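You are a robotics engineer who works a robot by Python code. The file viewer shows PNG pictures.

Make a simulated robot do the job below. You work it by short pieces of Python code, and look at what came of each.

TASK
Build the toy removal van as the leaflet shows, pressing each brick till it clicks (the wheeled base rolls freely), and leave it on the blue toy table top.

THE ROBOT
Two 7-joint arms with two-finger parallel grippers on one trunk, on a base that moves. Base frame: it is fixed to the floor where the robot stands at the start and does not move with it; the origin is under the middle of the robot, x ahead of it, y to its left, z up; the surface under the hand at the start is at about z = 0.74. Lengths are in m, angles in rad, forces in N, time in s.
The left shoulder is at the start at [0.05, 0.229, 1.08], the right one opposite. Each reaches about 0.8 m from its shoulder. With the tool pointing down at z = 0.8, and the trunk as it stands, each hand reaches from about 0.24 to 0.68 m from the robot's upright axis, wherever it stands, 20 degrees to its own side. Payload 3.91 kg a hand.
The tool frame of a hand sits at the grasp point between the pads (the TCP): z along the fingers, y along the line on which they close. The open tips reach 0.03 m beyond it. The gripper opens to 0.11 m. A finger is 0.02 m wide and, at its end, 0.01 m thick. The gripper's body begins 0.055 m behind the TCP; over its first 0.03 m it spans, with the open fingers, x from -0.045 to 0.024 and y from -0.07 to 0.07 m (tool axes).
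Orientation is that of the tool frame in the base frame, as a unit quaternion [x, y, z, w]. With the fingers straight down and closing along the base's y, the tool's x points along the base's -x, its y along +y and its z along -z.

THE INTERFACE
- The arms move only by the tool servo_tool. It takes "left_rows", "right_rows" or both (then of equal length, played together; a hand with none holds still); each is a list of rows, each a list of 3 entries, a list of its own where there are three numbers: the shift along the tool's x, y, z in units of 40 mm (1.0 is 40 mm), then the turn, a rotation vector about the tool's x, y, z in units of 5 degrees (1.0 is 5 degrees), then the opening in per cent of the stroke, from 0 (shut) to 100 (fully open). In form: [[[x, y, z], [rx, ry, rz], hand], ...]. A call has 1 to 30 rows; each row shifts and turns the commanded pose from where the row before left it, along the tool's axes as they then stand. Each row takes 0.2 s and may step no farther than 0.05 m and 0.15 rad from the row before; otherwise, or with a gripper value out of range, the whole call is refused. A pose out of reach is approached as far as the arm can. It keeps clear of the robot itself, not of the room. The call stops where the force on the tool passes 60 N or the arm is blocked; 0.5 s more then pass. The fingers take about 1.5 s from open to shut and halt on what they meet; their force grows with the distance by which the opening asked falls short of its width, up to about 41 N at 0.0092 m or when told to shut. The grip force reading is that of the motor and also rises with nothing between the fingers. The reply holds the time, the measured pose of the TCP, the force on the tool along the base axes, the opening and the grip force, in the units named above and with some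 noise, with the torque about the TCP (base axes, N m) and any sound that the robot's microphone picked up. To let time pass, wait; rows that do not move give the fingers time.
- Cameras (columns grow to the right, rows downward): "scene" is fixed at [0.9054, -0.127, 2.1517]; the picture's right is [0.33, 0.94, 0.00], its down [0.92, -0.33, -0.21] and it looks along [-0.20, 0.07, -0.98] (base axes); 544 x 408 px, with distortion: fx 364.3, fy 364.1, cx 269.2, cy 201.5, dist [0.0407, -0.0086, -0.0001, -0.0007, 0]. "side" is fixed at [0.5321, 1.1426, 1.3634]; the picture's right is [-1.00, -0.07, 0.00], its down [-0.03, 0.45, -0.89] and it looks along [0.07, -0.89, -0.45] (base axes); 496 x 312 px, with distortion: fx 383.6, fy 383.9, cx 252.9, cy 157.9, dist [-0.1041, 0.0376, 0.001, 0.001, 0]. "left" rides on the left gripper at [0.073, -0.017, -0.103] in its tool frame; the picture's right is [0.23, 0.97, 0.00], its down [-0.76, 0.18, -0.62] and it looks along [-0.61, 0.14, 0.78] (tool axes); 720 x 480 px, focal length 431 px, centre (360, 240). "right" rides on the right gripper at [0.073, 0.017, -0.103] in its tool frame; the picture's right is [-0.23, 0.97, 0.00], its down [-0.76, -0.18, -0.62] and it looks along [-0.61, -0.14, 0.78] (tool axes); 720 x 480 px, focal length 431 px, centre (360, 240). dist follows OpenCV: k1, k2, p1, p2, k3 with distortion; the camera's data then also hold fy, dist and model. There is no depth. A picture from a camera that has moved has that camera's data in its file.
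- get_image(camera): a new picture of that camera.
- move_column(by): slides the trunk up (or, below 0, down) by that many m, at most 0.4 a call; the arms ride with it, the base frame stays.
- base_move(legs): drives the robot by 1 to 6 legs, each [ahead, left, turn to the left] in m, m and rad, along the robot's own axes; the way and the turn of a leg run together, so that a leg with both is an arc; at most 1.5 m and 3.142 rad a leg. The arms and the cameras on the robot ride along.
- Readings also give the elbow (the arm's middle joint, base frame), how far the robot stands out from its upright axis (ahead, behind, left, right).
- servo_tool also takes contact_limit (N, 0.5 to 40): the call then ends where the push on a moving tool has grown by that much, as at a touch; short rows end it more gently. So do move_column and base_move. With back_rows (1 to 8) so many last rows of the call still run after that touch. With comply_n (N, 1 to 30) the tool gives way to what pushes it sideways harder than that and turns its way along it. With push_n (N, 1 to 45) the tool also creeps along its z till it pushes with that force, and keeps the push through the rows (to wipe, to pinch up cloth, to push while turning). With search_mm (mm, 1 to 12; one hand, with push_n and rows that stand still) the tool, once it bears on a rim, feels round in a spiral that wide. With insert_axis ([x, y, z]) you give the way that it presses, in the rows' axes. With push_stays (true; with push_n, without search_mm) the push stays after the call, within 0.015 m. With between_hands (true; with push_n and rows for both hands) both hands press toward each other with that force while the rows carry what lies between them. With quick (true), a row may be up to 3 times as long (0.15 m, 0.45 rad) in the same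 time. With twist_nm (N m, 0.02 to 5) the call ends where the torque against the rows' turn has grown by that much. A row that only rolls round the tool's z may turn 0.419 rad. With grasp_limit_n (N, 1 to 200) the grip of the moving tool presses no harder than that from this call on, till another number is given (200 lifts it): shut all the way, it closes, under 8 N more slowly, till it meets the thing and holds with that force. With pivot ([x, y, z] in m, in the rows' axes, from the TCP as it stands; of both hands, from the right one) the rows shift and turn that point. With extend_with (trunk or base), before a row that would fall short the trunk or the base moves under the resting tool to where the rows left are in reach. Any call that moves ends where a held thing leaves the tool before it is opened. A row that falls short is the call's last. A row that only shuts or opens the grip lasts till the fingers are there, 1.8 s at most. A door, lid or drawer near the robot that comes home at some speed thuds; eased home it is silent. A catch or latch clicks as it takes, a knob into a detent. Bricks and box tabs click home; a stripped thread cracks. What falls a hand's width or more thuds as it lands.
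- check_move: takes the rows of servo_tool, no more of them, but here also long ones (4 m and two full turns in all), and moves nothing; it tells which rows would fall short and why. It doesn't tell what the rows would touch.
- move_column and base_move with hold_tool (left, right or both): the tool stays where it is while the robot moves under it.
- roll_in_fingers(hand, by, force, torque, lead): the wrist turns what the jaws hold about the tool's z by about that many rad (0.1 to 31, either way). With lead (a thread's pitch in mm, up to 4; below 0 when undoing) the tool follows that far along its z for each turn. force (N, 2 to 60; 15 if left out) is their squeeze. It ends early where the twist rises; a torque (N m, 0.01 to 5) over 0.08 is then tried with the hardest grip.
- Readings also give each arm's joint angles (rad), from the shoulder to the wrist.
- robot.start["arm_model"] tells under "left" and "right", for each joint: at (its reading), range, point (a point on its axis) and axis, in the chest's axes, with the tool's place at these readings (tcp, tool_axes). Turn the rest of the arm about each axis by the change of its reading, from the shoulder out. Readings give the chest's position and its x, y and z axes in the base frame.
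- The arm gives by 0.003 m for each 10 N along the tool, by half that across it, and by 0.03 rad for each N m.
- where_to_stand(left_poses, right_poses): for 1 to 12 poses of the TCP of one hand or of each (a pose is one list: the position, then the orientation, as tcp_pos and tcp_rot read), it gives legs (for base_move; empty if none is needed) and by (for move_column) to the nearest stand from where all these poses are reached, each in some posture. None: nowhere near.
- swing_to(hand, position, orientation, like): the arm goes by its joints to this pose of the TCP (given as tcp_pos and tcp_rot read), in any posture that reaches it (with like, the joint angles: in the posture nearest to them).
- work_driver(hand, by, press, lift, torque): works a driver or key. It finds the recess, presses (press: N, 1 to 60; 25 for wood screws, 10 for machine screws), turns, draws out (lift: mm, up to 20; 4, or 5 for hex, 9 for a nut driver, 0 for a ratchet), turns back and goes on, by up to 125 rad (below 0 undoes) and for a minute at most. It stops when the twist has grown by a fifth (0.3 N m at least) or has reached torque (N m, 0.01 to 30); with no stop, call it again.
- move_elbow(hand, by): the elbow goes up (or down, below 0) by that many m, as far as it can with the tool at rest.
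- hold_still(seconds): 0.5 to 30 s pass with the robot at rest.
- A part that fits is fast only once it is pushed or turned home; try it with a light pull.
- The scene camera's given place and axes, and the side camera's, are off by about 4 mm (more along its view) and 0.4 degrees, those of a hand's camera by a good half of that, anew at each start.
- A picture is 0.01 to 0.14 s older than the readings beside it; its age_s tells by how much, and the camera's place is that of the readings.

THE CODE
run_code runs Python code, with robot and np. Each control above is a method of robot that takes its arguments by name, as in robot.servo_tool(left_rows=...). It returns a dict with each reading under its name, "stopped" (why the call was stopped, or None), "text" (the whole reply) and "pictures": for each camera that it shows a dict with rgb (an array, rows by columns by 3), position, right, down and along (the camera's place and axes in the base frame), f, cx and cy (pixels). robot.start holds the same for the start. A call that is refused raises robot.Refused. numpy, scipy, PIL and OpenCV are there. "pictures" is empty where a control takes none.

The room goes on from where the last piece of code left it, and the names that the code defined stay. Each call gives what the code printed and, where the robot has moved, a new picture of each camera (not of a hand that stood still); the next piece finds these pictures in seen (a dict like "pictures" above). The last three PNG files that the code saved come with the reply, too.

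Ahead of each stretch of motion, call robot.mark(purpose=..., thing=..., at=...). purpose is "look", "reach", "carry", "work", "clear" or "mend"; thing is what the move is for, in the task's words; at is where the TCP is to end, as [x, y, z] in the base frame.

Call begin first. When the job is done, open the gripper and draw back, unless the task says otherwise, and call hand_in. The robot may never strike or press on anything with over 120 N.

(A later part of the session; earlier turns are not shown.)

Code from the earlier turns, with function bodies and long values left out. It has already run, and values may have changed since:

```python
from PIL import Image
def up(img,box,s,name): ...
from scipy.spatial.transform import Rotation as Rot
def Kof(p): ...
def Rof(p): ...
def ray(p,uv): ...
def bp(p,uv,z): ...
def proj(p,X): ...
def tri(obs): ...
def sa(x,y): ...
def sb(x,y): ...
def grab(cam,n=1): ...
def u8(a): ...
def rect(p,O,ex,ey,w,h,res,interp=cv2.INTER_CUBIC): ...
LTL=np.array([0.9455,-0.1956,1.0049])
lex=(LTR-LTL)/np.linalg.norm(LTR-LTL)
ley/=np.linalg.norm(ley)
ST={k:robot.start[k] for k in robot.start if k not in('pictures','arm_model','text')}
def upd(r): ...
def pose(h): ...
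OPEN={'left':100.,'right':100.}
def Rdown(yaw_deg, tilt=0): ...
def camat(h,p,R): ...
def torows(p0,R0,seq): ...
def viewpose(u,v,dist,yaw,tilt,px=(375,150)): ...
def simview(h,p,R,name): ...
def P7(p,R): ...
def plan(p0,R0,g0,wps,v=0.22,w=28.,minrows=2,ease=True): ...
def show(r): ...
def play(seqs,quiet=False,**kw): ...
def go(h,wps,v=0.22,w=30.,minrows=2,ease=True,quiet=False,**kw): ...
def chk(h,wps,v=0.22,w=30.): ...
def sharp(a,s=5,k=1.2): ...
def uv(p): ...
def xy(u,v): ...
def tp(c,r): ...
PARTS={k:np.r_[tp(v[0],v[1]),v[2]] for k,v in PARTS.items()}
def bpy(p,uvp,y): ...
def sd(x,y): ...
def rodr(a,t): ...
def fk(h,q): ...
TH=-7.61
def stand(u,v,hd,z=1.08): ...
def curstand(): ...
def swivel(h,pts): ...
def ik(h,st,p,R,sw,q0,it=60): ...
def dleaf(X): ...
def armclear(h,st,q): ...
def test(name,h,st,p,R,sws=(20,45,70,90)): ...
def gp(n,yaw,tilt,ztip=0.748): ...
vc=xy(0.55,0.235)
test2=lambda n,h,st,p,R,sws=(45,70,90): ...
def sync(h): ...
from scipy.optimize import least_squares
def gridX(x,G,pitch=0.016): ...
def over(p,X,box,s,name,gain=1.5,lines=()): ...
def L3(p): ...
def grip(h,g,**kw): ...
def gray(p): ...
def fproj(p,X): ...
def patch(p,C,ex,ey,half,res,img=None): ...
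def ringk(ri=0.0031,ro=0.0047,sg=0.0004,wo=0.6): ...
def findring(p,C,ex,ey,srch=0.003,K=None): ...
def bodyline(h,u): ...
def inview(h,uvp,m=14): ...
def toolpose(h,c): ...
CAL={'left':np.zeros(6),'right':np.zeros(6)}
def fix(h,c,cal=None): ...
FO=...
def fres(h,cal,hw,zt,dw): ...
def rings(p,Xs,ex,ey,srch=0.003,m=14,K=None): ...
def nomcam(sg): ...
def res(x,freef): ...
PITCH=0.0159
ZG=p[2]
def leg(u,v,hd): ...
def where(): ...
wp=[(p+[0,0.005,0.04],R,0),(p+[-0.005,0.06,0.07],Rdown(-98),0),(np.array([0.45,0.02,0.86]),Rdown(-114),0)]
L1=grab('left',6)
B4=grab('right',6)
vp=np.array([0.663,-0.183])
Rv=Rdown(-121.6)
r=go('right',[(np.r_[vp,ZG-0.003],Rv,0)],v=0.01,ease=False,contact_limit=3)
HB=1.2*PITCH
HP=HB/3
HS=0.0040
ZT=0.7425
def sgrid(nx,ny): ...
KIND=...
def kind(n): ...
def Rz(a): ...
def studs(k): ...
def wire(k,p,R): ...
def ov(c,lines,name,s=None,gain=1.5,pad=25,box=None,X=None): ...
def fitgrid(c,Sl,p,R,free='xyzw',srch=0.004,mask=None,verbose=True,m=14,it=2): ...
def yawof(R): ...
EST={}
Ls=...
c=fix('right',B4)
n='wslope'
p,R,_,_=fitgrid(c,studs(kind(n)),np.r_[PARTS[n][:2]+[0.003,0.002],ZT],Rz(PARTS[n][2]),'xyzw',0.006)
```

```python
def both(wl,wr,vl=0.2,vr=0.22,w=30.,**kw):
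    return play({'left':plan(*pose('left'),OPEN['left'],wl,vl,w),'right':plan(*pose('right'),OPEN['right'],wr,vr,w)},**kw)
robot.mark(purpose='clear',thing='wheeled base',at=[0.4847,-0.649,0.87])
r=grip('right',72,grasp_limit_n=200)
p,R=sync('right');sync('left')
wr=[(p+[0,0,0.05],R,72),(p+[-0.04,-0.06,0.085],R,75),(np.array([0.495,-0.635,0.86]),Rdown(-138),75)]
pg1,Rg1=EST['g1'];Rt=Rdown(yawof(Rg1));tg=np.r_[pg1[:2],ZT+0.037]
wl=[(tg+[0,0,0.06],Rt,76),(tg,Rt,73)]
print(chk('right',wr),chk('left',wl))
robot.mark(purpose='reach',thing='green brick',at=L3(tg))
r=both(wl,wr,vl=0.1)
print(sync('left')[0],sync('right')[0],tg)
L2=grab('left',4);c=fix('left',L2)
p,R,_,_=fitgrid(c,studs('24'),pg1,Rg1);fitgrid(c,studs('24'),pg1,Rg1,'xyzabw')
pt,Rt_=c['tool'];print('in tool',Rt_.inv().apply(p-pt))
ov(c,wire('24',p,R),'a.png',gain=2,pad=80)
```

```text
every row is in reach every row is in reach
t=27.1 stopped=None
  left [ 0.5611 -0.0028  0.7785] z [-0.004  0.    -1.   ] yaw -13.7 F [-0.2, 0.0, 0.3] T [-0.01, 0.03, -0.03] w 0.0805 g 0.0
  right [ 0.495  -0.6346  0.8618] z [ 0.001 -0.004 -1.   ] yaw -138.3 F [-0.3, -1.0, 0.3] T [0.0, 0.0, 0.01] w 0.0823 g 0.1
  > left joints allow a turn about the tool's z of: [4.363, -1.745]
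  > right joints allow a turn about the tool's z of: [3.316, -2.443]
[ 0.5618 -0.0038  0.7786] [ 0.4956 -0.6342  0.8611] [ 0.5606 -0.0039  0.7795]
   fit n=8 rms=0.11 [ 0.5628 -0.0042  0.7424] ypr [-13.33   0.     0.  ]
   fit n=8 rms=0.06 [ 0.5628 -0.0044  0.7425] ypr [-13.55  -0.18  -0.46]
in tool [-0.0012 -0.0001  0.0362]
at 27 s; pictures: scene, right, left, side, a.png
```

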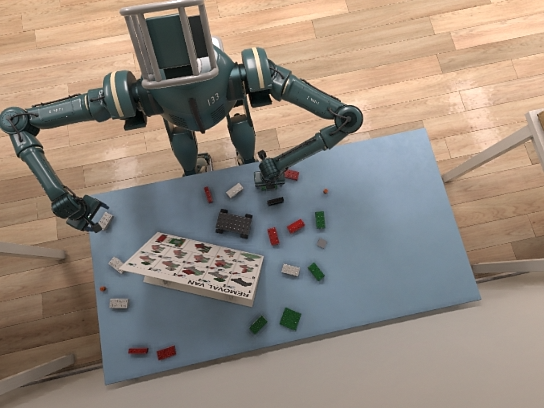

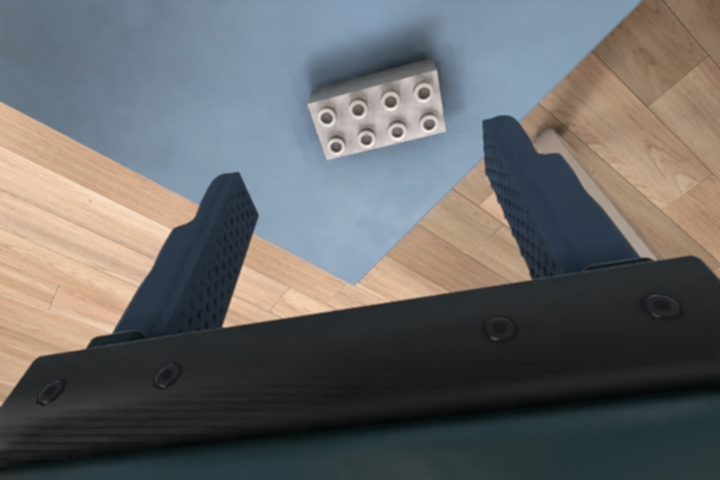

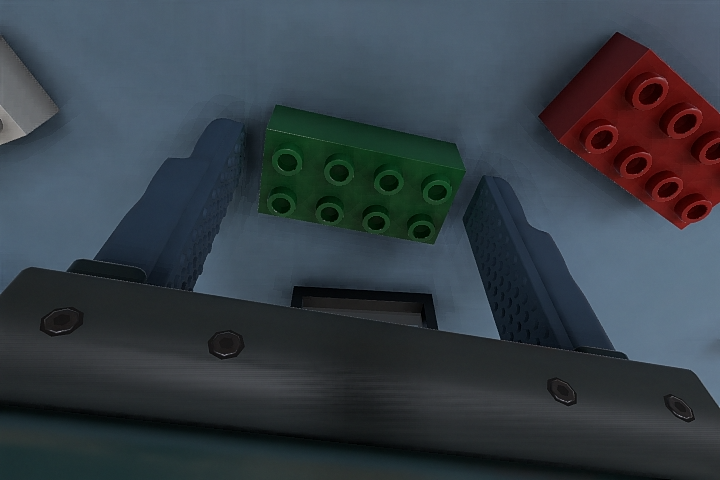

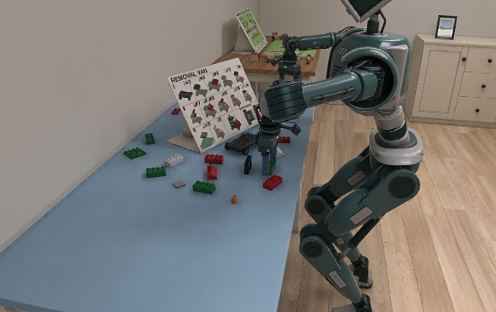

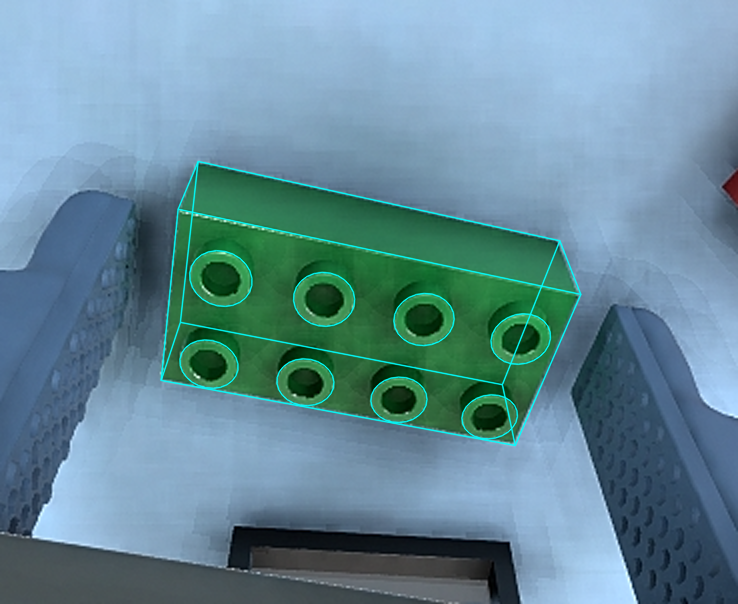

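```python
r=grip('left',0);print(r['left_width'],r['left_grip_force'])
L3_=grab('left',4);c=fix('left',L3_)
p,R,_,_=fitgrid(c,studs('24'),p,R,'xyzabw')
pt,Rt_=c['tool'];print('in tool',Rt_.inv().apply(p-pt),(Rt_.inv()*R*Rdown(0)).as_rotvec(degrees=True))
c5=fix('right',B4)
VAN=[np.array([0.662,-0.1842,0.774]),Rz(58.6)]
def slot(i,j,z,yaw): return VAN[0]+VAN[1].apply([i*PITCH,j*PITCH,z]),VAN[1]*Rz(yaw)
sp,sR=slot(2,-1,0,-90)
p0,R0_=sync('left')
th=sp+[0,0,0.0362+0.03];Rh=Rdown(yawof(sR))
wl=[(p0+[0,0,0.045],R0_,0),(p0+[0.02,-0.03,0.07],R0_,0),(th+[-0.01,0.01,0.01],Rh,0),(th,Rh,0)]
print(chk('left',wl))
robot.mark(purpose='carry',thing='green brick',at=L3(sp+[0,0,0.0362]))
r=go('left',wl,v=0.16)
print(sync('left')[0],th)
L4=grab('left',4)
```

```text
0.0623 40.8
   fit n=8 rms=0.07 [ 0.5633 -0.0035  0.7424] ypr [-13.88  -0.43  -0.44]
in tool [-0.0015  0.0008  0.0362] [ 0.2447 -0.6805  0.3237]
every row is in reach
t=30.6 stopped=None
  left [ 0.6918 -0.1661  0.8418] z [ 0.003  0.003 -1.   ] yaw -31.1 F [-0.4, -1.3, 0.0] T [0.01, 0.03, 0.02] w 0.0623 g 40.8
  right [ 0.4953 -0.6341  0.8619] z [ 0.001 -0.004 -1.   ] yaw -138.3 F [-0.1, -0.5, -0.3] T [-0.02, 0.0, 0.01] w 0.0823 g 0.0
  > left joints allow a turn about the tool's z of: [3.665, -2.269]
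[ 0.691  -0.1656  0.8398] [ 0.6921 -0.1653  0.8402]
at 31 s; pictures: scene, left, side
```

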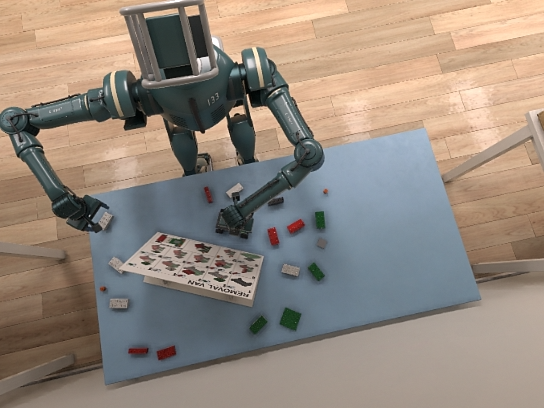

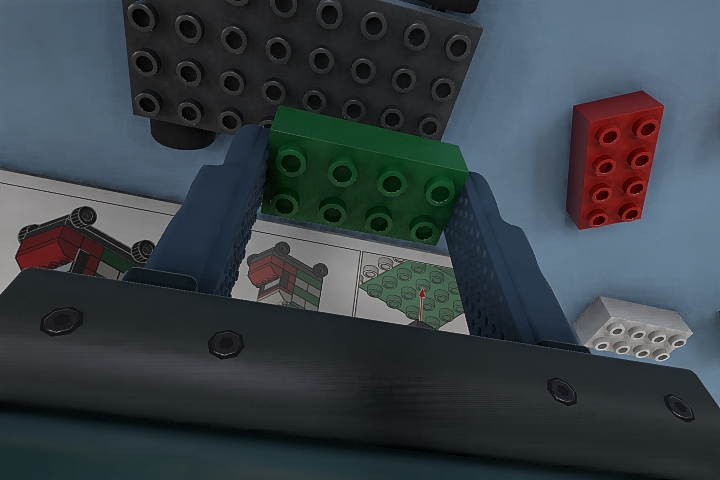

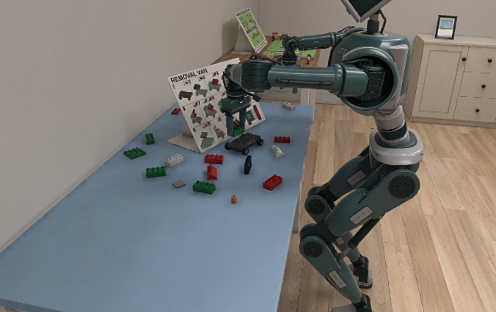

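```python
def hit(C,X,p,R,lo,hi):
    a=R.inv().apply(C-p);b=R.inv().apply(X-p);d=b-a
    with np.errstate(divide='ignore',invalid='ignore'):
        t1=(np.array(lo)-a)/d;t2=(np.array(hi)-a)/d
    tn=np.nanmax(np.minimum(t1,t2));tf=np.nanmin(np.maximum(t1,t2))
    return tn<tf and tf>0 and tn<0.999
def pbox(k,p,R,m=0.0):
    nx,ny,H,g=KIND[k];a=nx*PITCH/2+m;b=ny*PITCH/2+m;return (p,R,[-a,-b,0],[a,b,H+(HS if len(g) else 0)])
def fboxes(c,w):
    pt,Rt=c['tool'];out=[]
    for sg in(1,-1):
        for z0,z1,th in((0.005,0.031,0.013),(-0.06,0.012,0.022)):
            ys=sorted([sg*(w/2),sg*(w/2+th)]);out.append((pt,Rt,[-0.0105,ys[0],z0],[0.0105,ys[1],z1]))
    return out
def vismask(c,boxes,r=0.0042):
    offs=[np.array(o)*r for o in((0,0,0),(1,0,0),(-1,0,0),(0,1,0),(0,-1,0))]
    return lambda X: not any(hit(c['position'],X+o+[0,0,0.0003],*b) for b in boxes for o in offs)
SB=np.c_[sgrid(8,4)*PITCH,np.full(32,HS)]
def collect(c,Sl,p,R,boxes=(),m=14,srch=0.004):
    p,R,rms,n=fitgrid(c,Sl,p,R,'xyw' if len(Sl)<8 else 'xyzw',srch,mask=vismask(c,boxes),m=m);i,u=fitgrid.last;return p,R,Sl[i],u
CAL['left']=np.zeros(6)
DL=[]
c1,c2,c3,c4=[fix('left',x) for x in(L1,L2,L3_,L4)]
for nm,c,k in(('g1',c1,'24'),('g1',c2,'24'),('r1',c1,'24'),('r1',c2,'24'),('window',c1,'win')):
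    p,R,Sl,u=collect(c,studs(k),*EST[nm],m=16 if c is c2 else 8);DL.append((nm,c['raw'],Sl,u,p,R))
p,R,Sl,u=collect(c3,studs('24'),*EST['g1']);DL.append(('g1h',c3['raw'],Sl,u,p,R))
pt,Rt=c4['tool'];hp,hR,_,_=fitgrid(c4,studs('24'),pt+Rt.apply([-0.0015,0.0008,0.0362]),Rt*Rdown(0),'xyzabw')
print('in tool',Rt.inv().apply(hp-pt),(Rt.inv()*hR*Rdown(0)).as_rotvec(degrees=True))
bx=[pbox('24',hp,hR)]+fboxes(c4,0.0635)
p,R,Sl,u=collect(c4,SB,*VAN,bx,srch=0.005);DL.append(('van',c4['raw'],Sl,u,p,R));vfit=(p,R)
fitgrid(c4,SB,p,R,'xyzabw',mask=vismask(c4,bx))
p,R,Sl,u=collect(c4,studs('24'),np.r_[PARTS['r2'][:2]+[0,0.003],ZT],Rz(86),srch=0.006);DL.append(('r2',c4['raw'],Sl,u,p,R));EST['r2']=(p,R)
ov(c4,wire('24',hp,hR)+wire('24',p,R),'a.png',box=(100,0,700,260),s=2,gain=2,X=vfit[1].apply(DL[-2][2])+vfit[0])
Lm=L1['rgb'].astype(np.float32)
a=np.hstack([u8(Lm[95:195,160:230]*2),u8(Lm[165:265,480:550]*2)]);up(a,(0,0,140,100),9,'b.png')
```

```text
fit n=8 rms=0.03 [ 0.5606 -0.0039  0.7437] ypr [-13.42   0.     0.  ]
   fit n=8 rms=0.11 [ 0.5628 -0.0042  0.7424] ypr [-13.33   0.     0.  ]
   fit n=8 rms=0.06 [0.5471 0.0917 0.7427] ypr [-32.95   0.     0.  ]
   fit n=6 rms=0.12 [0.5492 0.0915 0.7418] ypr [-33.01   0.     0.  ]
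   fit n=4 rms=0.07 [ 0.6329 -0.0029  0.7425] ypr [-4.81  0.    0.  ]
   fit n=8 rms=0.13 [ 0.5632 -0.0033  0.7424] ypr [-13.66   0.     0.  ]
   fit n=8 rms=0.08 [ 0.6927 -0.1656  0.8037] ypr [-31.29  -0.57   0.02]
in tool [-0.0015  0.0008  0.0362] [ 0.1803 -0.6736  0.2075]
   fit n=22 rms=0.11 [ 0.6633 -0.1813  0.7734] ypr [58.84  0.    0.  ]
   fit n=22 rms=0.07 [ 0.6632 -0.1813  0.7733] ypr [58.78  0.27  0.29]
   fit n=8 rms=0.07 [ 0.7594 -0.0552  0.74  ] ypr [85.52  0.    0.  ]
at 31 s; pictures: a.png, b.png
```

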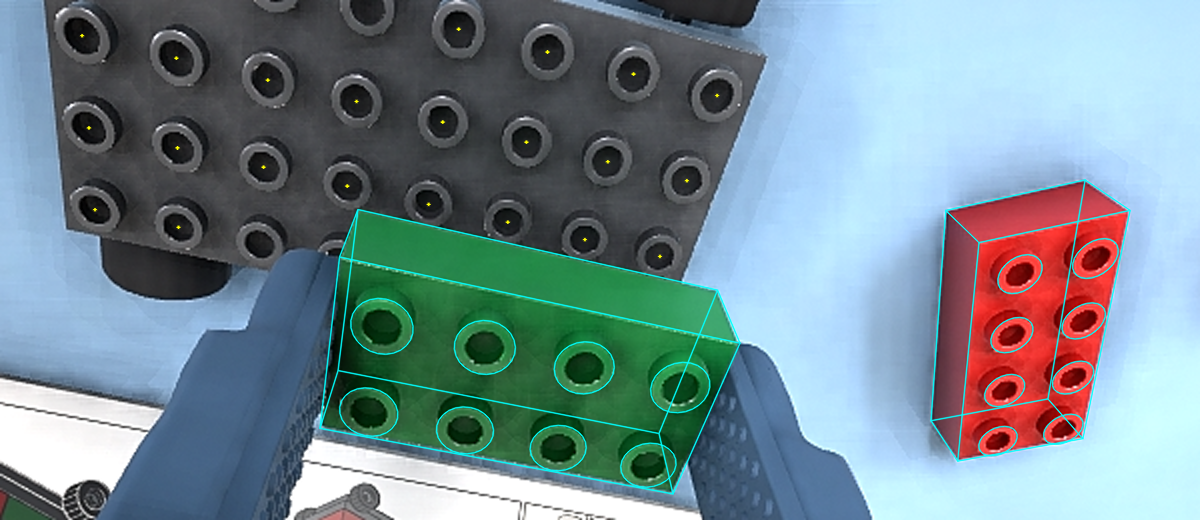

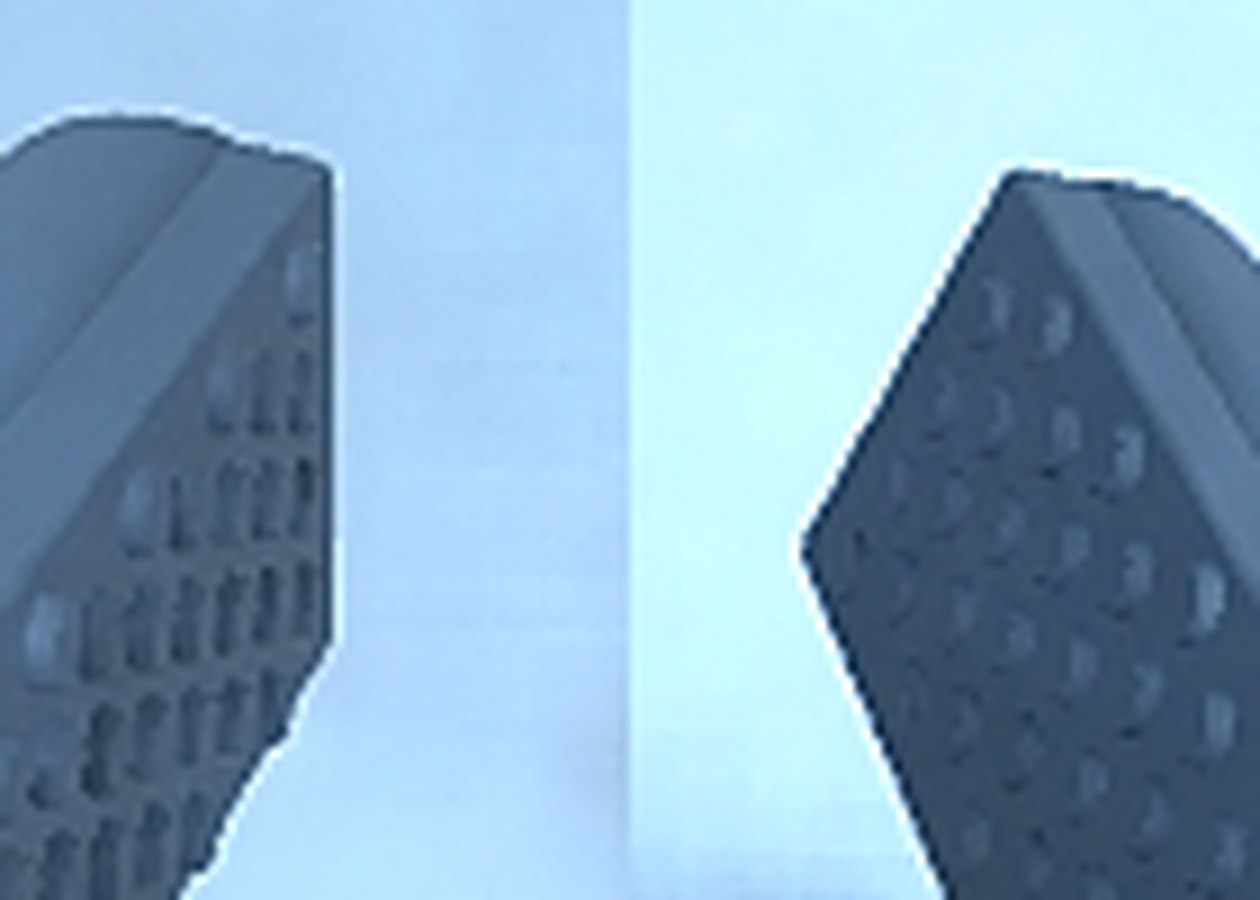

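```python
FO['left']=[(0.1099,1,-1,160+335/9-.5,95+168/9-.5),(0.1099,-1,-1,160+335/9-.5,95+640/9-.5),(0.1099,1,1,480+(1010-630)/9-.5,165+167/9-.5),(0.1099,-1,1,480+(800-630)/9-.5,165+553/9-.5)]
def perturb(c,d):
    c=dict(c);p,R=c['tool'];dR=Rot.from_rotvec(d[3:]);c['position']=p+d[:3]+dR.apply(c['position']-p);c['_R']=dR.apply(c['_R']);c['tool']=(p+d[:3],dR*R);return c
def bundle(h,DL,held,sp=0.0007,sr=0.002,fing=True):
    names=sorted({d[0] for d in DL});imgs=[]
    for d in DL:
        if not any(d[1] is q for q in imgs): imgs.append(d[1])
    ii=[[k for k,q in enumerate(imgs) if q is d[1]][0] for d in DL]
    x0=[np.zeros(6),[ZT,0.774,1.]]
    for n in names:
        d=[d for d in DL if d[0]==n][0];x0.append([d[4][0],d[4][1],yawof(d[5])])
    x0=np.concatenate(x0+[np.zeros(6*len(imgs))]);o=9+3*len(names)
    def f(x):
        out=[x[:3]/0.002,x[3:6]/0.005,[(x[6]-0.742)/0.003,(x[7]-x[6]-0.0315)/0.001,(x[8]-1)/0.005]]
        cs=[perturb(fix(h,q,x[:6]),x[o+6*k:o+6*k+6]) for k,q in enumerate(imgs)]
        for k in range(len(imgs)): out+=[x[o+6*k:o+6*k+3]/sp,x[o+6*k+3:o+6*k+6]/sr]
        for d,k in zip(DL,ii):
            a=x[9+3*names.index(d[0]):][:3];p=np.r_[a[:2],x[7] if d[0].startswith('van') else x[6]];R=Rz(a[2])
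            out.append((fproj(cs[k],R.apply(d[2]*x[8])+p)-d[3]).ravel()/0.2)
            if d[0] in held:
                pt,Rt=cs[k]['tool'];out.append([Rt.inv().apply(p+[0,0,0.012]-pt)[1]/0.0001,(Rt.inv()*R*Rdown(0)).as_rotvec(degrees=True)[2]/0.1])
        if fing: out.append(fres(h,x[:6],0.0101,0.0305,0.0021)/1.0)
        return np.concatenate(out)
    s=least_squares(f,x0,x_scale='jac');sd_=np.sqrt(np.diag(np.linalg.inv(s.jac.T@s.jac)))
    print('cal mm',s.x[:3]*1e3,'deg',np.degrees(s.x[3:6]),'zt,zv,scale',s.x[6:9],'rms %.2f'%np.sqrt(np.mean(s.fun**2)),'\n sd',sd_[:3]*1e3,np.degrees(sd_[3:6]),sd_[6:9])
    print((s.x[o:].reshape(-1,6)*[1e3,1e3,1e3,57.3,57.3,57.3]).round(2));print(fres(h,s.x[:6],0.0101,0.0305,0.0021).round(1))
    return s.x
xl=bundle('left',DL,['g1h'],fing=False)
xl=bundle('left',DL,['g1h'])
for c in(c1,c2,c3,c4):print(c['tool'][0],c['tool'][1].apply([0,0,1]))
```

```text
cal mm [ 0.1236 -1.7581  0.1304] deg [-0.2686 -0.142  -0.2044] zt,zv,scale [0.7423 0.7739 1.0017] rms 0.38 
 sd [1.9778 0.2879 1.6827] [0.0829 0.1134 0.125 ] [0.0018 0.0018 0.004 ]
[[ 0.67 -0.35 -0.76 -0.01 -0.05  0.  ]
 [-0.67  0.35 -0.13  0.02  0.02  0.01]
 [ 0.   -0.   -0.11  0.03  0.06 -0.  ]
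 [-0.    0.    0.99 -0.01 -0.07 -0.  ]]
[-1.9 -7.7 -1.8 -4.8  2.2 -6.2  1.3 -4.7]
cal mm [ 2.4619 -1.8233 -0.074 ] deg [-0.2246 -0.1322 -0.1904] zt,zv,scale [0.7419 0.7737 1.0046] rms 0.43 
 sd [0.3721 0.2805 0.4433] [0.0806 0.112  0.1067] [0.0008 0.0009 0.0038]
[[ 0.7  -0.2  -0.55  0.01 -0.05  0.  ]
 [-0.7   0.2  -0.27  0.04  0.01  0.01]
 [ 0.   -0.   -0.22  0.02  0.06 -0.  ]
 [ 0.   -0.    1.04  0.01 -0.09  0.  ]]
[-1.1 -0.8 -1.1  0.9 -0.4 -0.8 -0.9 -0.1]
[0.5627 0.0257 0.9001] [-0.0015  0.0029 -1.    ]
[ 0.5618 -0.0038  0.7786] [-0.0051 -0.0025 -1.    ]
[ 0.5618 -0.0039  0.7786] [-0.0051 -0.0024 -1.    ]
[ 0.691  -0.1656  0.8398] [ 0.0003  0.004  -1.    ]
at 31 s; pictures: none, as the robot has not moved
```

```python
CAL['left']=xl[:6].copy();ZT=0.742;ZV=0.7737;PITCH=0.01595;HB=1.2*PITCH;HP=HB/3
KIND={'24':(2,4,HB,sgrid(2,4)),'14':(1,4,HB,sgrid(1,4)),'win':(1,4,2*HB,sgrid(1,4)),'slope':(2,4,HB,sgrid(1,4)+[0.5,0]),'p24':(2,4,HP,sgrid(2,4)),'p44':(4,4,HP,sgrid(4,4)),'tile':(2,2,HP,np.zeros((0,2))),'round':(1,1,HB,sgrid(1,1))}
SB=np.c_[sgrid(8,4)*PITCH,np.full(32,HS)]
BUILT=[]   # (kind,i,j,z,yaw) in the van's frame; +i is the rear
HELD={}    # hand -> (kind, p, R) of the part in the tool's frame
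def vanstuds():
    Sl=[SB]
    for k,i,j,z,yw in BUILT:
        if len(KIND[k][3]): Sl.append(Rz(yw).apply(studs(k))+[i*PITCH,j*PITCH,z])
    Sl=np.vstack(Sl);keep=np.ones(len(Sl),bool)
    for k,i,j,z,yw in BUILT:
        q=Rz(yw).inv().apply(Sl-[i*PITCH,j*PITCH,z]);nx,ny,H,_=KIND[k]
        keep&=~((abs(q[:,0])<nx*PITCH/2)&(abs(q[:,1])<ny*PITCH/2)&(q[:,2]<H))
    return Sl[keep]
def vanboxes():
    out=[]
    for k,i,j,z,yw in BUILT:
        p,R=slot(i,j,z,yw);b=pbox(k,p,R);b[3][2]=KIND[k][2];out.append(b)
    return out
def vanwire(last=3):
    L=[]
    for k,i,j,z,yw in BUILT[-last:]: L+=wire(k,*slot(i,j,z,yw))[:6]
    a,b=4*PITCH,2*PITCH
    return L+[VAN[1].apply([[a,b,0],[-a,b,0],[-a,-b,0],[a,-b,0],[a,b,0]])+VAN[0]]
def fitvan(c,extra=(),free='xyzw',srch=0.005,verbose=True):
    p,R,rms,n=fitgrid(c,vanstuds(),VAN[0],Rz(yawof(VAN[1])),free,srch,mask=vismask(c,list(extra)+vanboxes()),verbose=verbose)
    if n>=3 and rms<0.5: VAN[0],VAN[1]=p,R
    else: print('!! van fit poor',n,rms)
    return rms,n
def fitheld(c,free='xyzabw',srch=0.003):
    h=c['hand'];k,hp,hR=HELD[h];pt,Rt=c['tool']
    p,R,rms,n=fitgrid(c,studs(k),pt+Rt.apply(hp),Rt*hR,free,srch,verbose=False)
    hp2,hR2=Rt.inv().apply(p-pt),Rt.inv()*R
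    print('   held n=%d rms=%.2f'%(n,rms),(hp2*1e3).round(2),'rot',(hR2*Rdown(0)).as_rotvec(degrees=True).round(2))
    HELD[h]=(k,hp2,hR2);return p,R
def measure(h,sl,name='a.png',hfree=None,vfree='xyzw',n=3,srch=0.005):
    c=fix(h,grab(h,n));k=HELD[h][0];pt,Rt=c['tool']
    hfree={'24':'xyzabw','p24':'xyzabw','p44':'xyzabw','14':'xyzw','win':'xyzw','slope':'xyzw','round':'xy','tile':''}[k] if hfree is None else hfree
    hp,hR=fitheld(c,hfree) if hfree else (pt+Rt.apply(HELD[h][1]),Rt*HELD[h][2])
    fitvan(c,[pbox(k,hp,hR)]+fboxes(c,ST[h+'_width']+0.001),vfree,srch)
    sp,sR=slot(*sl)
    e=VAN[1].inv().apply(hp-sp)*1e3;er=VAN[1].inv().apply((hR*sR.inv()).as_rotvec(degrees=True))
    print('   OFFSET mm (rear,near,up)',e.round(2),'deg',er.round(2))
    i,u=fitgrid.last
    if name: ov(c,wire(k,hp,hR)+vanwire(),name,box=(120,0,620,330),s=2,gain=2,X=VAN[1].apply(vanstuds()[i])+VAN[0])
    ST[h+'_tcp_pos'],ST[h+'_tcp_rot']=pt,Rt.as_quat()
    measure.c=c
    return e,er
def toolfor(h,sl,up=0.):
    sp,sR=slot(*sl);k,hp,hR=HELD[h];Rt=sR*hR.inv()
    return sp+[0,0,up]-Rt.apply(hp),Rt
HELD['left']=('24',np.array([0.001,-0.0003,0.0362]),Rdown(0))
VAN[0],VAN[1]=vfit
sl=(2,-1,0,-90)
measure('left',sl,None)
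tp_,tR=toolfor('left',sl,0.007)
robot.mark(purpose='carry',thing='green brick',at=L3(toolfor('left',sl)[0]))
r=go('left',[(tp_,tR,0)],v=0.06)
measure('left',sl)
```

```text
held n=8 rms=0.08 [ 0.45 -0.2  36.28] rot [-0.06 -0.79  0.02]
   fit n=22 rms=0.07 [ 0.6612 -0.1812  0.773 ] ypr [58.98  0.    0.  ]
   OFFSET mm (rear,near,up) [-3.17 -1.07 30.59] deg [-0.69 -0.26 -0.07]
t=31.6 stopped=None
  left [ 0.6933 -0.1617  0.8188] z [-0.002  0.007 -1.   ] yaw -31.1 F [-0.1, -0.7, 0.4] T [-0.02, -0.02, 0.02] w 0.0623 g 41.0
  right [ 0.4953 -0.6342  0.862 ] z [ 0.003 -0.003 -1.   ] yaw -138.3 F [-0.8, -0.5, 0.6] T [-0.01, 0.02, 0.0] w 0.0823 g 0.0
  > left joints allow a turn about the tool's z of: [3.665, -2.269]
   held n=8 rms=0.09 [ 0.44 -0.16 36.33] rot [-0.11 -0.74 -0.  ]
   fit n=18 rms=0.07 [ 0.6608 -0.1831  0.7744] ypr [58.92  0.    0.  ]
   OFFSET mm (rear,near,up) [1.73 0.11 7.41] deg [-0.3  -0.26 -0.04]
at 32 s; pictures: scene, left, side, a.png
```

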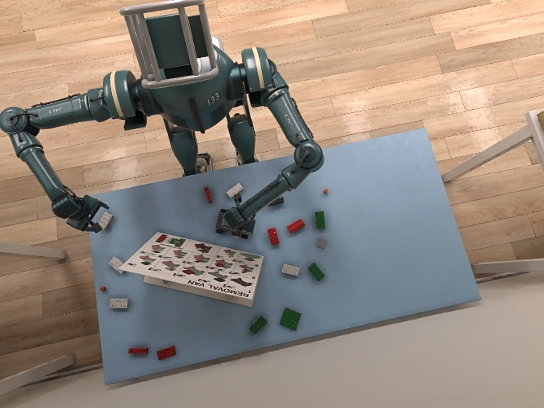

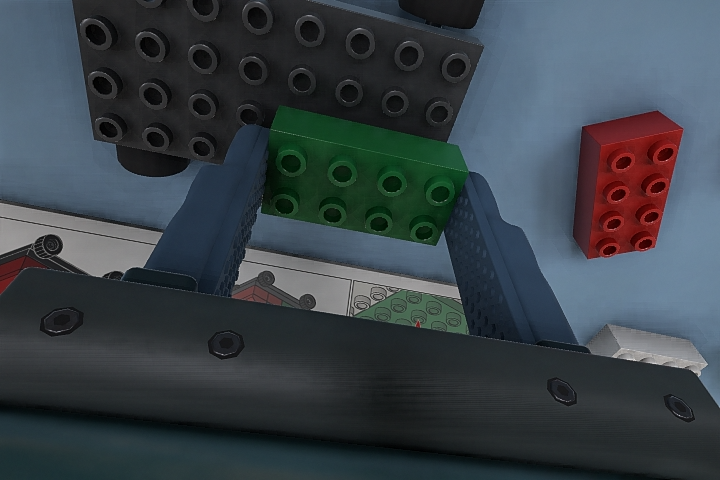

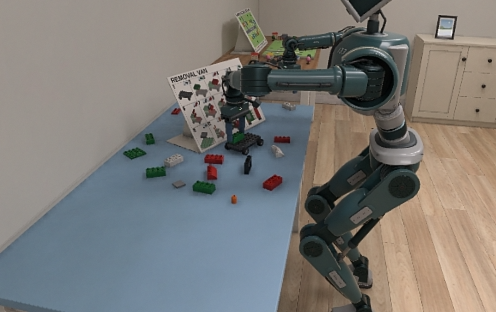

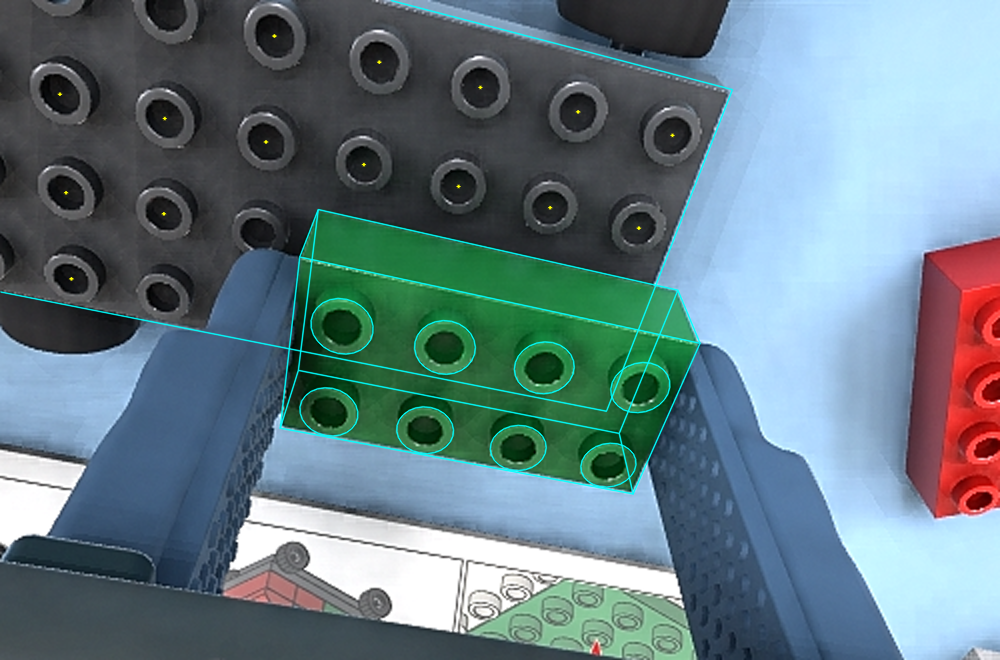

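```python
print(pose('left')[0],tp_,r['left_joint angles'],r['chest position'])
tp_,tR=toolfor('left',sl,0.005)
r=go('left',[(tp_,tR,0)],v=0.03)
measure('left',sl,None);print(pose('left')[0],tp_,r['left_joint angles'],r['chest position'])
```

```text
[ 0.6924 -0.1628  0.8182] [ 0.6922 -0.1624  0.8162] [1.613, 0.346, -1.843, 1.532, 1.623, -1.321, 0.768] [0.2109, -0.1537, 1.0771]
t=32.4 stopped=None
  left [ 0.6921 -0.1644  0.8168] z [-0.012  0.008 -1.   ] yaw -31.2 F [-0.3, 0.7, 0.4] T [-0.04, -0.02, 0.03] w 0.0623 g 40.6
  right [ 0.4953 -0.6342  0.862 ] z [ 0.003 -0.003 -1.   ] yaw -138.3 F [0.3, 0.1, -0.2] T [-0.02, 0.01, -0.01] w 0.0823 g 0.1
  > left joints allow a turn about the tool's z of: [3.665, -2.269]
   held n=8 rms=0.08 [ 0.43 -0.17 36.33] rot [-0.08 -0.77  0.02]
   fit n=18 rms=0.08 [ 0.6601 -0.1821  0.7738] ypr [59.07  0.    0.  ]
   OFFSET mm (rear,near,up) [-0.34 -0.18  4.48] deg [ 0.18 -0.15 -0.07]
[ 0.6911 -0.1638  0.8146] [ 0.6919 -0.1643  0.8158] [1.604, 0.335, -1.843, 1.518, 1.627, -1.323, 0.763] [0.2109, -0.1537, 1.0771]
at 32 s; pictures: scene, side
```

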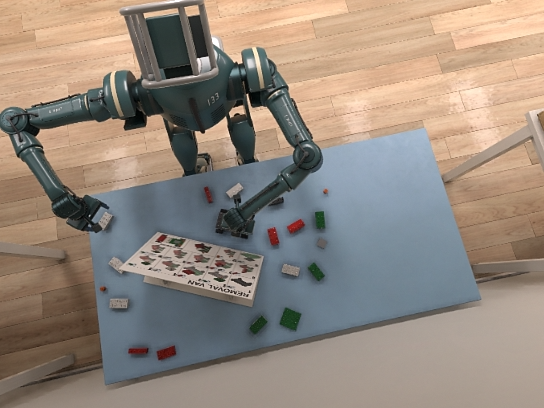

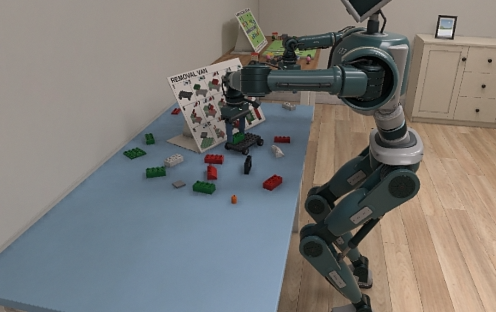

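```python
tp_,tR=toolfor('left',sl,-0.002)
robot.mark(purpose='work',thing='green brick',at=L3(toolfor('left',sl)[0]))
r=go('left',[(tp_,tR,0)],v=0.01,ease=False,contact_limit=5)
measure('left',sl)
```

```text
t=33.6 stopped=stopped in row 4 (left hand): the force on the tool changed by as much as was asked; the commanded pose now lies on the row's line, as far along as the tool got
  left [ 0.6918 -0.163   0.8134] z [-0.016  0.    -1.   ] yaw -31.1 F [-0.3, -0.3, 0.3] T [-0.02, -0.04, 0.0] w 0.0623 g 41.1
  right [ 0.4952 -0.6341  0.8619] z [ 0.003 -0.003 -1.   ] yaw -138.3 F [0.3, 0.0, 0.1] T [0.0, -0.01, -0.01] w 0.0823 g 0.2
  > left joints allow a turn about the tool's z of: [3.665, -2.269]
  > stopped in row 4 (left hand): the force on the tool changed by as much as was asked; the commanded pose now lies on the row's line, as far along as the tool got
   held n=8 rms=0.08 [ 0.44 -0.19 36.3 ] rot [-0.05 -0.79  0.02]
   fit n=18 rms=0.08 [ 0.6605 -0.1821  0.7738] ypr [58.85  0.    0.  ]
   OFFSET mm (rear,near,up) [-0.   -0.45  3.01] deg [-0.02  0.39 -0.02]
at 34 s; pictures: scene, side, a.png
```

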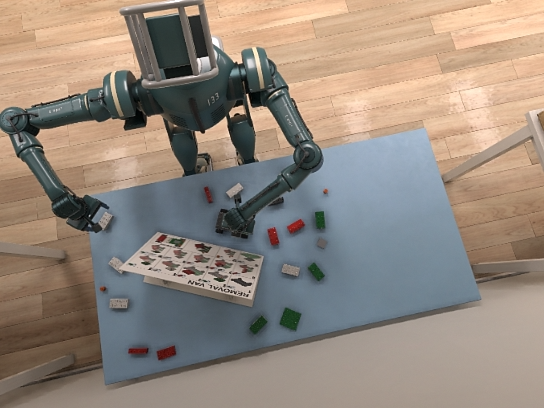

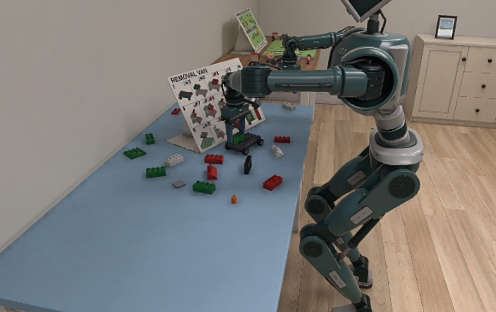

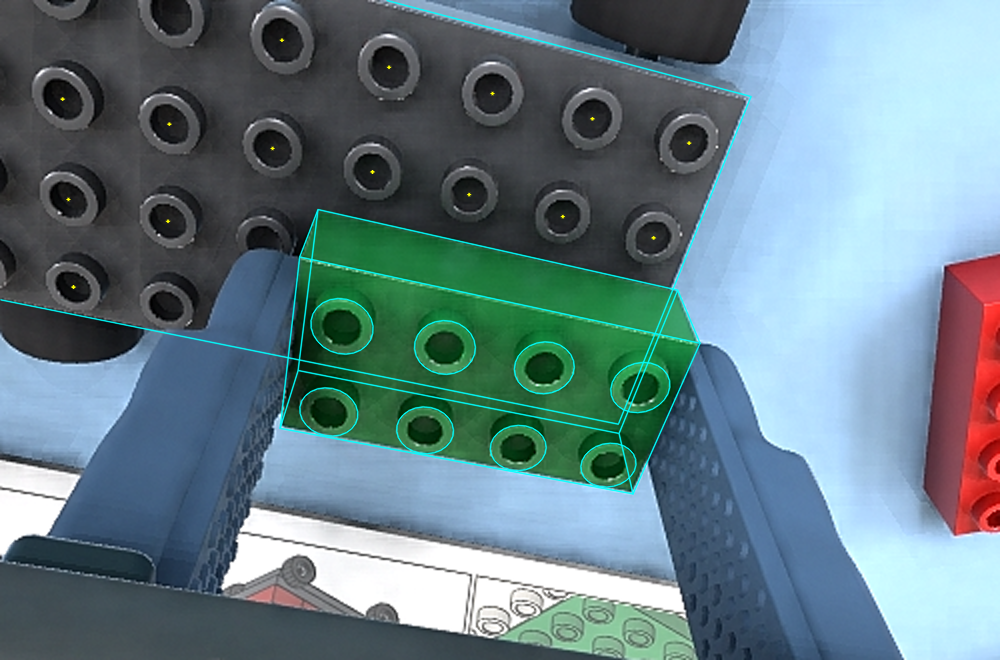

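```python
still=lambda g,n:[[[0,0,0],[0,0,0],float(g)]]*n
r=upd(robot.servo_tool(left_rows=still(0,5),push_n=25));show(r)
measure('left',sl)
```

```text
t=34.9 stopped=None
  left [ 0.6923 -0.1638  0.8112] z [-0.011 -0.001 -1.   ] yaw -31.1 F [-4.7, 3.5, 24.2] T [0.17, 0.04, 0.06] w 0.0623 g 41.2
  right [ 0.4959 -0.6345  0.8631] z [ 0.006 -0.004 -1.   ] yaw -138.3 F [-0.5, -0.2, 0.1] T [0.02, 0.02, -0.02] w 0.0823 g 0.2
  > left joints allow a turn about the tool's z of: [3.665, -2.269]
   held n=8 rms=0.08 [ 0.43 -0.17 36.33] rot [-0.09 -0.78  0.01]
   fit n=18 rms=0.08 [ 0.66   -0.1838  0.7753] ypr [58.94  0.    0.  ]
   OFFSET mm (rear,near,up) [ 0.01 -0.47 -0.22] deg [-0.19  0.29  0.  ]
at 35 s; pictures: scene, left, side, a.png
```

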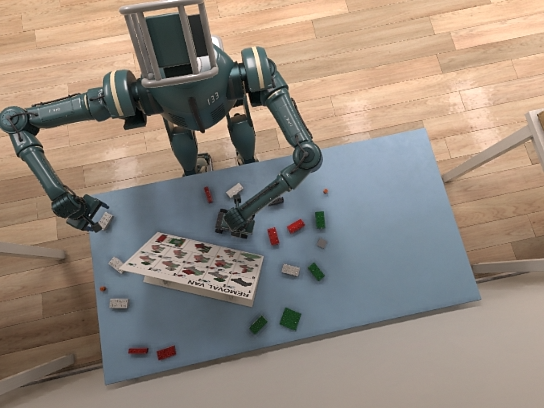

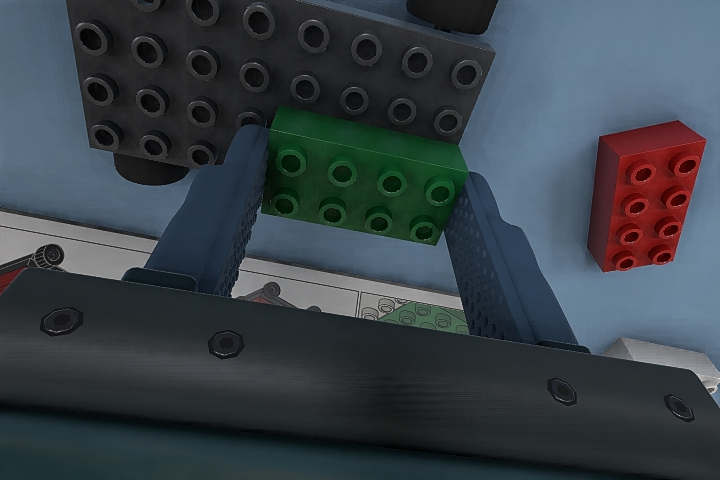

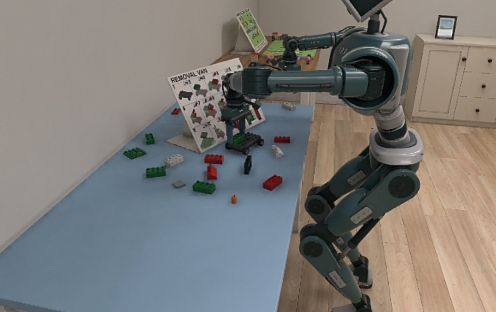

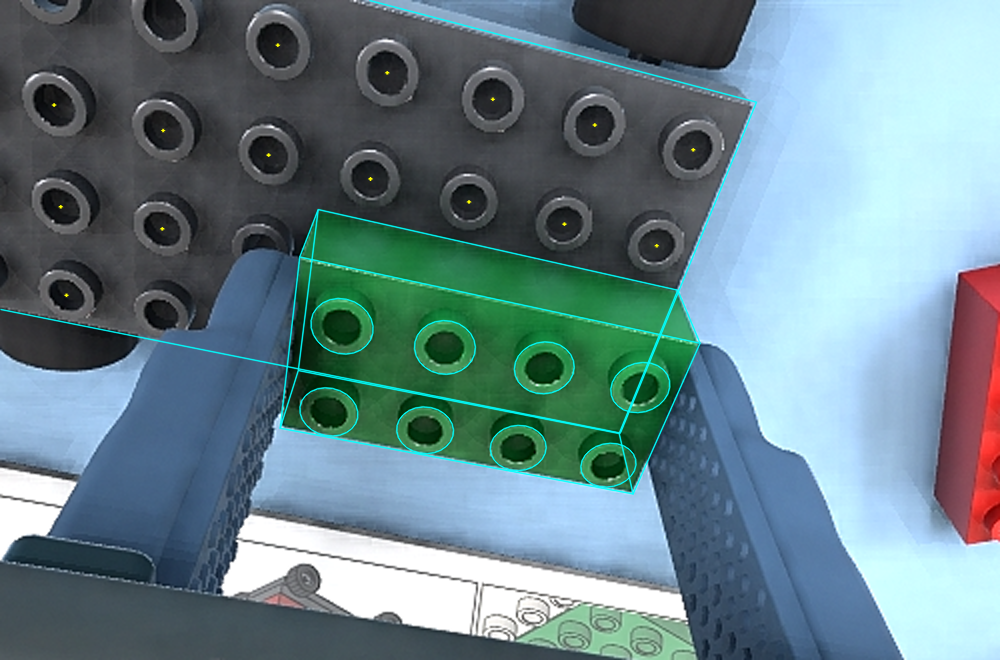

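```python
print(r['text']);print([k for k in r])
```

```text
time: 34.9
left_tcp_pos: [0.6923, -0.1638, 0.8112]
left_tcp_rot: [0.268, 0.963, -0.002, -0.005]
left_wrist_force: [-4.7, 3.5, 24.2]
left_mean force: [-2.82, 2.14, 16.31]
left_torque: [0.17, 0.04, 0.06]
left_width: 0.0623
left_grip_force: 41.2
left_joint angles: [1.587, 0.337, -1.838, 1.513, 1.616, -1.312, 0.759]
left_elbow: [0.5995, 0.1096, 1.0755]
right_tcp_pos: [0.4959, -0.6345, 0.8631]
right_tcp_rot: [0.935, 0.356, 0.002, 0.003]
right_wrist_force: [-0.5, -0.2, 0.1]
right_mean force: [-0.01, 0.18, 0.11]
right_torque: [0.02, 0.02, -0.02]
right_width: 0.0823
right_grip_force: 0.2
right_joint angles: [1.51, 1.588, -1.593, 2.004, -1.609, 1.494, -0.447]
right_elbow: [0.2022, -0.6944, 1.0739]
left joints allow a turn about the tool's z of: [3.665, -2.269]
trunk travel left (down, up): [-0.297, 0.206]
robot x, y, heading: [0.2097, -0.1531, -0.132]
stands out: [0.526, 0.295, 0.38, 0.598]
chest position: [0.2097, -0.1537, 1.077]
chest axes: [[0.9908, -0.135, 0.0022], [0.135, 0.9908, 0.0], [-0.0022, 0.0003, 1.0]]
['stopped', 'text', 'time', 'left_tcp_pos', 'left_tcp_rot', 'left_wrist_force', 'left_mean force', 'left_torque', 'left_width', 'left_grip_force', 'left_joint angles', 'left_elbow', 'right_tcp_pos', 'right_tcp_rot', 'right_wrist_force', 'right_mean force', 'right_torque', 'right_width', 'right_grip_force', 'right_joint angles', 'right_elbow', "left joints allow a turn about the tool's z of", 'trunk travel left (down, up)', 'robot x, y, heading', 'stands out', 'chest position', 'chest axes', 'pictures']
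at 35 s; pictures: none, as the robot has not moved
```

```python
r=upd(robot.servo_tool(left_rows=still(0,7),push_n=38));show(r);print(r['left_mean force'])
measure('left',sl,None)
```

```text
t=36.6 stopped=None
  left [ 0.6921 -0.1641  0.811 ] z [-0.004  0.001 -1.   ] yaw -31.1 F [-6.6, 5.2, 37.4] T [0.23, 0.05, 0.03] w 0.0623 g 40.6
  right [ 0.4949 -0.6339  0.8631] z [ 0.006 -0.004 -1.   ] yaw -138.3 F [0.4, -0.5, 0.0] T [0.03, 0.0, 0.0] w 0.0823 g 0.1
  > left joints allow a turn about the tool's z of: [3.665, -2.269]
[-6.95, 4.16, 35.73]
   held n=8 rms=0.08 [ 0.44 -0.17 36.32] rot [-0.09 -0.75  0.01]
   fit n=18 rms=0.09 [ 0.6584 -0.1847  0.774 ] ypr [58.84  0.    0.  ]
   OFFSET mm (rear,near,up) [ 0.01 -0.45 -0.37] deg [-0.31  0.02  0.02]
at 37 s; pictures: scene, side
```

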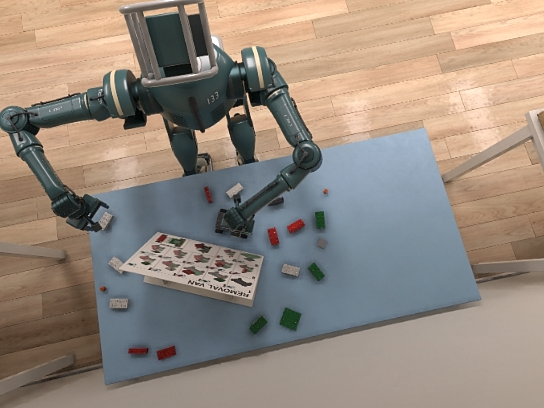

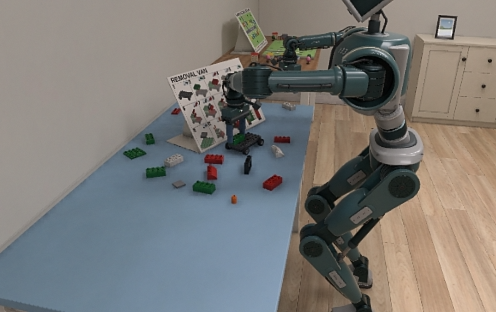

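```python
print([l for l in r['text'].split('\n') if not l.startswith(('left_','right_'))])
print(robot.get_image(camera='left')['text'])
r=upd(robot.hold_still(seconds=0.5));show(r);print(r['left_mean force'])
```

```text
['time: 36.6', "left joints allow a turn about the tool's z of: [3.665, -2.269]", 'trunk travel left (down, up): [-0.297, 0.206]', 'robot x, y, heading: [0.2097, -0.1531, -0.132]', 'stands out: [0.525, 0.295, 0.379, 0.598]', 'chest position: [0.2081, -0.1534, 1.0777]', 'chest axes: [[0.9908, -0.135, 0.0038], [0.135, 0.9908, 0.0001], [-0.0037, 0.0004, 1.0]]']
taken
t=37.2 stopped=None
  left [ 0.692  -0.1642  0.811 ] z [-0.004  0.001 -1.   ] yaw -31.1 F [-7.1, 4.0, 37.9] T [0.32, 0.12, 0.08] w 0.0623 g 40.4
  right [ 0.4949 -0.6339  0.8631] z [ 0.006 -0.004 -1.   ] yaw -138.3 F [-0.2, 0.2, -0.3] T [0.0, 0.04, 0.02] w 0.0823 g 0.1
[-7.13, 4.25, 38.3]
at 37 s; pictures: scene, side
```

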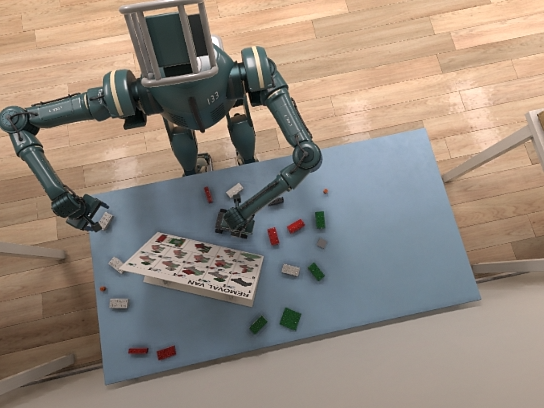

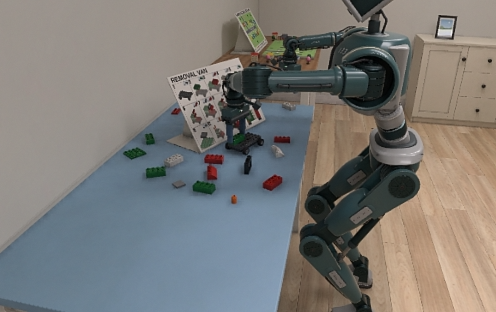

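```python
def dz(h,d,n=2,g=0,**kw):
    v=pose(h)[1].inv().apply([0,0,d/n])/0.04
    return upd(robot.servo_tool(**{h+'_rows':[[L3(v),[0,0,0],float(g)]]*n},**kw))
robot.mark(purpose='work',thing='green brick',at=L3(pose('left')[0]+[0,0,0.004]))
r=dz('left',0.008);show(r)
if r['left_wrist_force'][2]>4:
    r=dz('left',r['left_wrist_force'][2]*0.0003+0.004);show(r)
measure('left',sl)
```

```text
t=37.9 stopped=None
  left [ 0.6923 -0.1638  0.811 ] z [-0.004  0.001 -1.   ] yaw -31.1 F [-5.5, 3.8, 22.2] T [0.16, -0.04, -0.02] w 0.0623 g 41.2
  right [ 0.4942 -0.6333  0.8629] z [ 0.003 -0.003 -1.   ] yaw -138.3 F [0.2, 0.4, 0.1] T [-0.01, -0.04, -0.02] w 0.0823 g 0.1
  > left joints allow a turn about the tool's z of: [3.665, -2.269]
t=38.6 stopped=None
  left [ 0.692  -0.1617  0.8097] z [-0.008  0.    -1.   ] yaw -31.1 F [-1.0, 0.5, 3.7] T [0.04, -0.04, 0.07] w 0.0623 g 40.7
  right [ 0.4962 -0.6345  0.8618] z [ 0.003 -0.003 -1.   ] yaw -138.3 F [0.3, 0.0, 0.5] T [0.0, -0.01, -0.02] w 0.0823 g 0.1
  > left joints allow a turn about the tool's z of: [3.665, -2.269]
   held n=8 rms=0.08 [ 0.45 -0.18 36.28] rot [-0.07 -0.77  0.01]
   fit n=18 rms=0.10 [ 0.6606 -0.1824  0.7752] ypr [58.92  0.    0.  ]
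   OFFSET mm (rear,near,up) [ 0.   -0.44 -0.41] deg [-0.22  0.09  0.01]
at 39 s; pictures: scene, side, a.png
```

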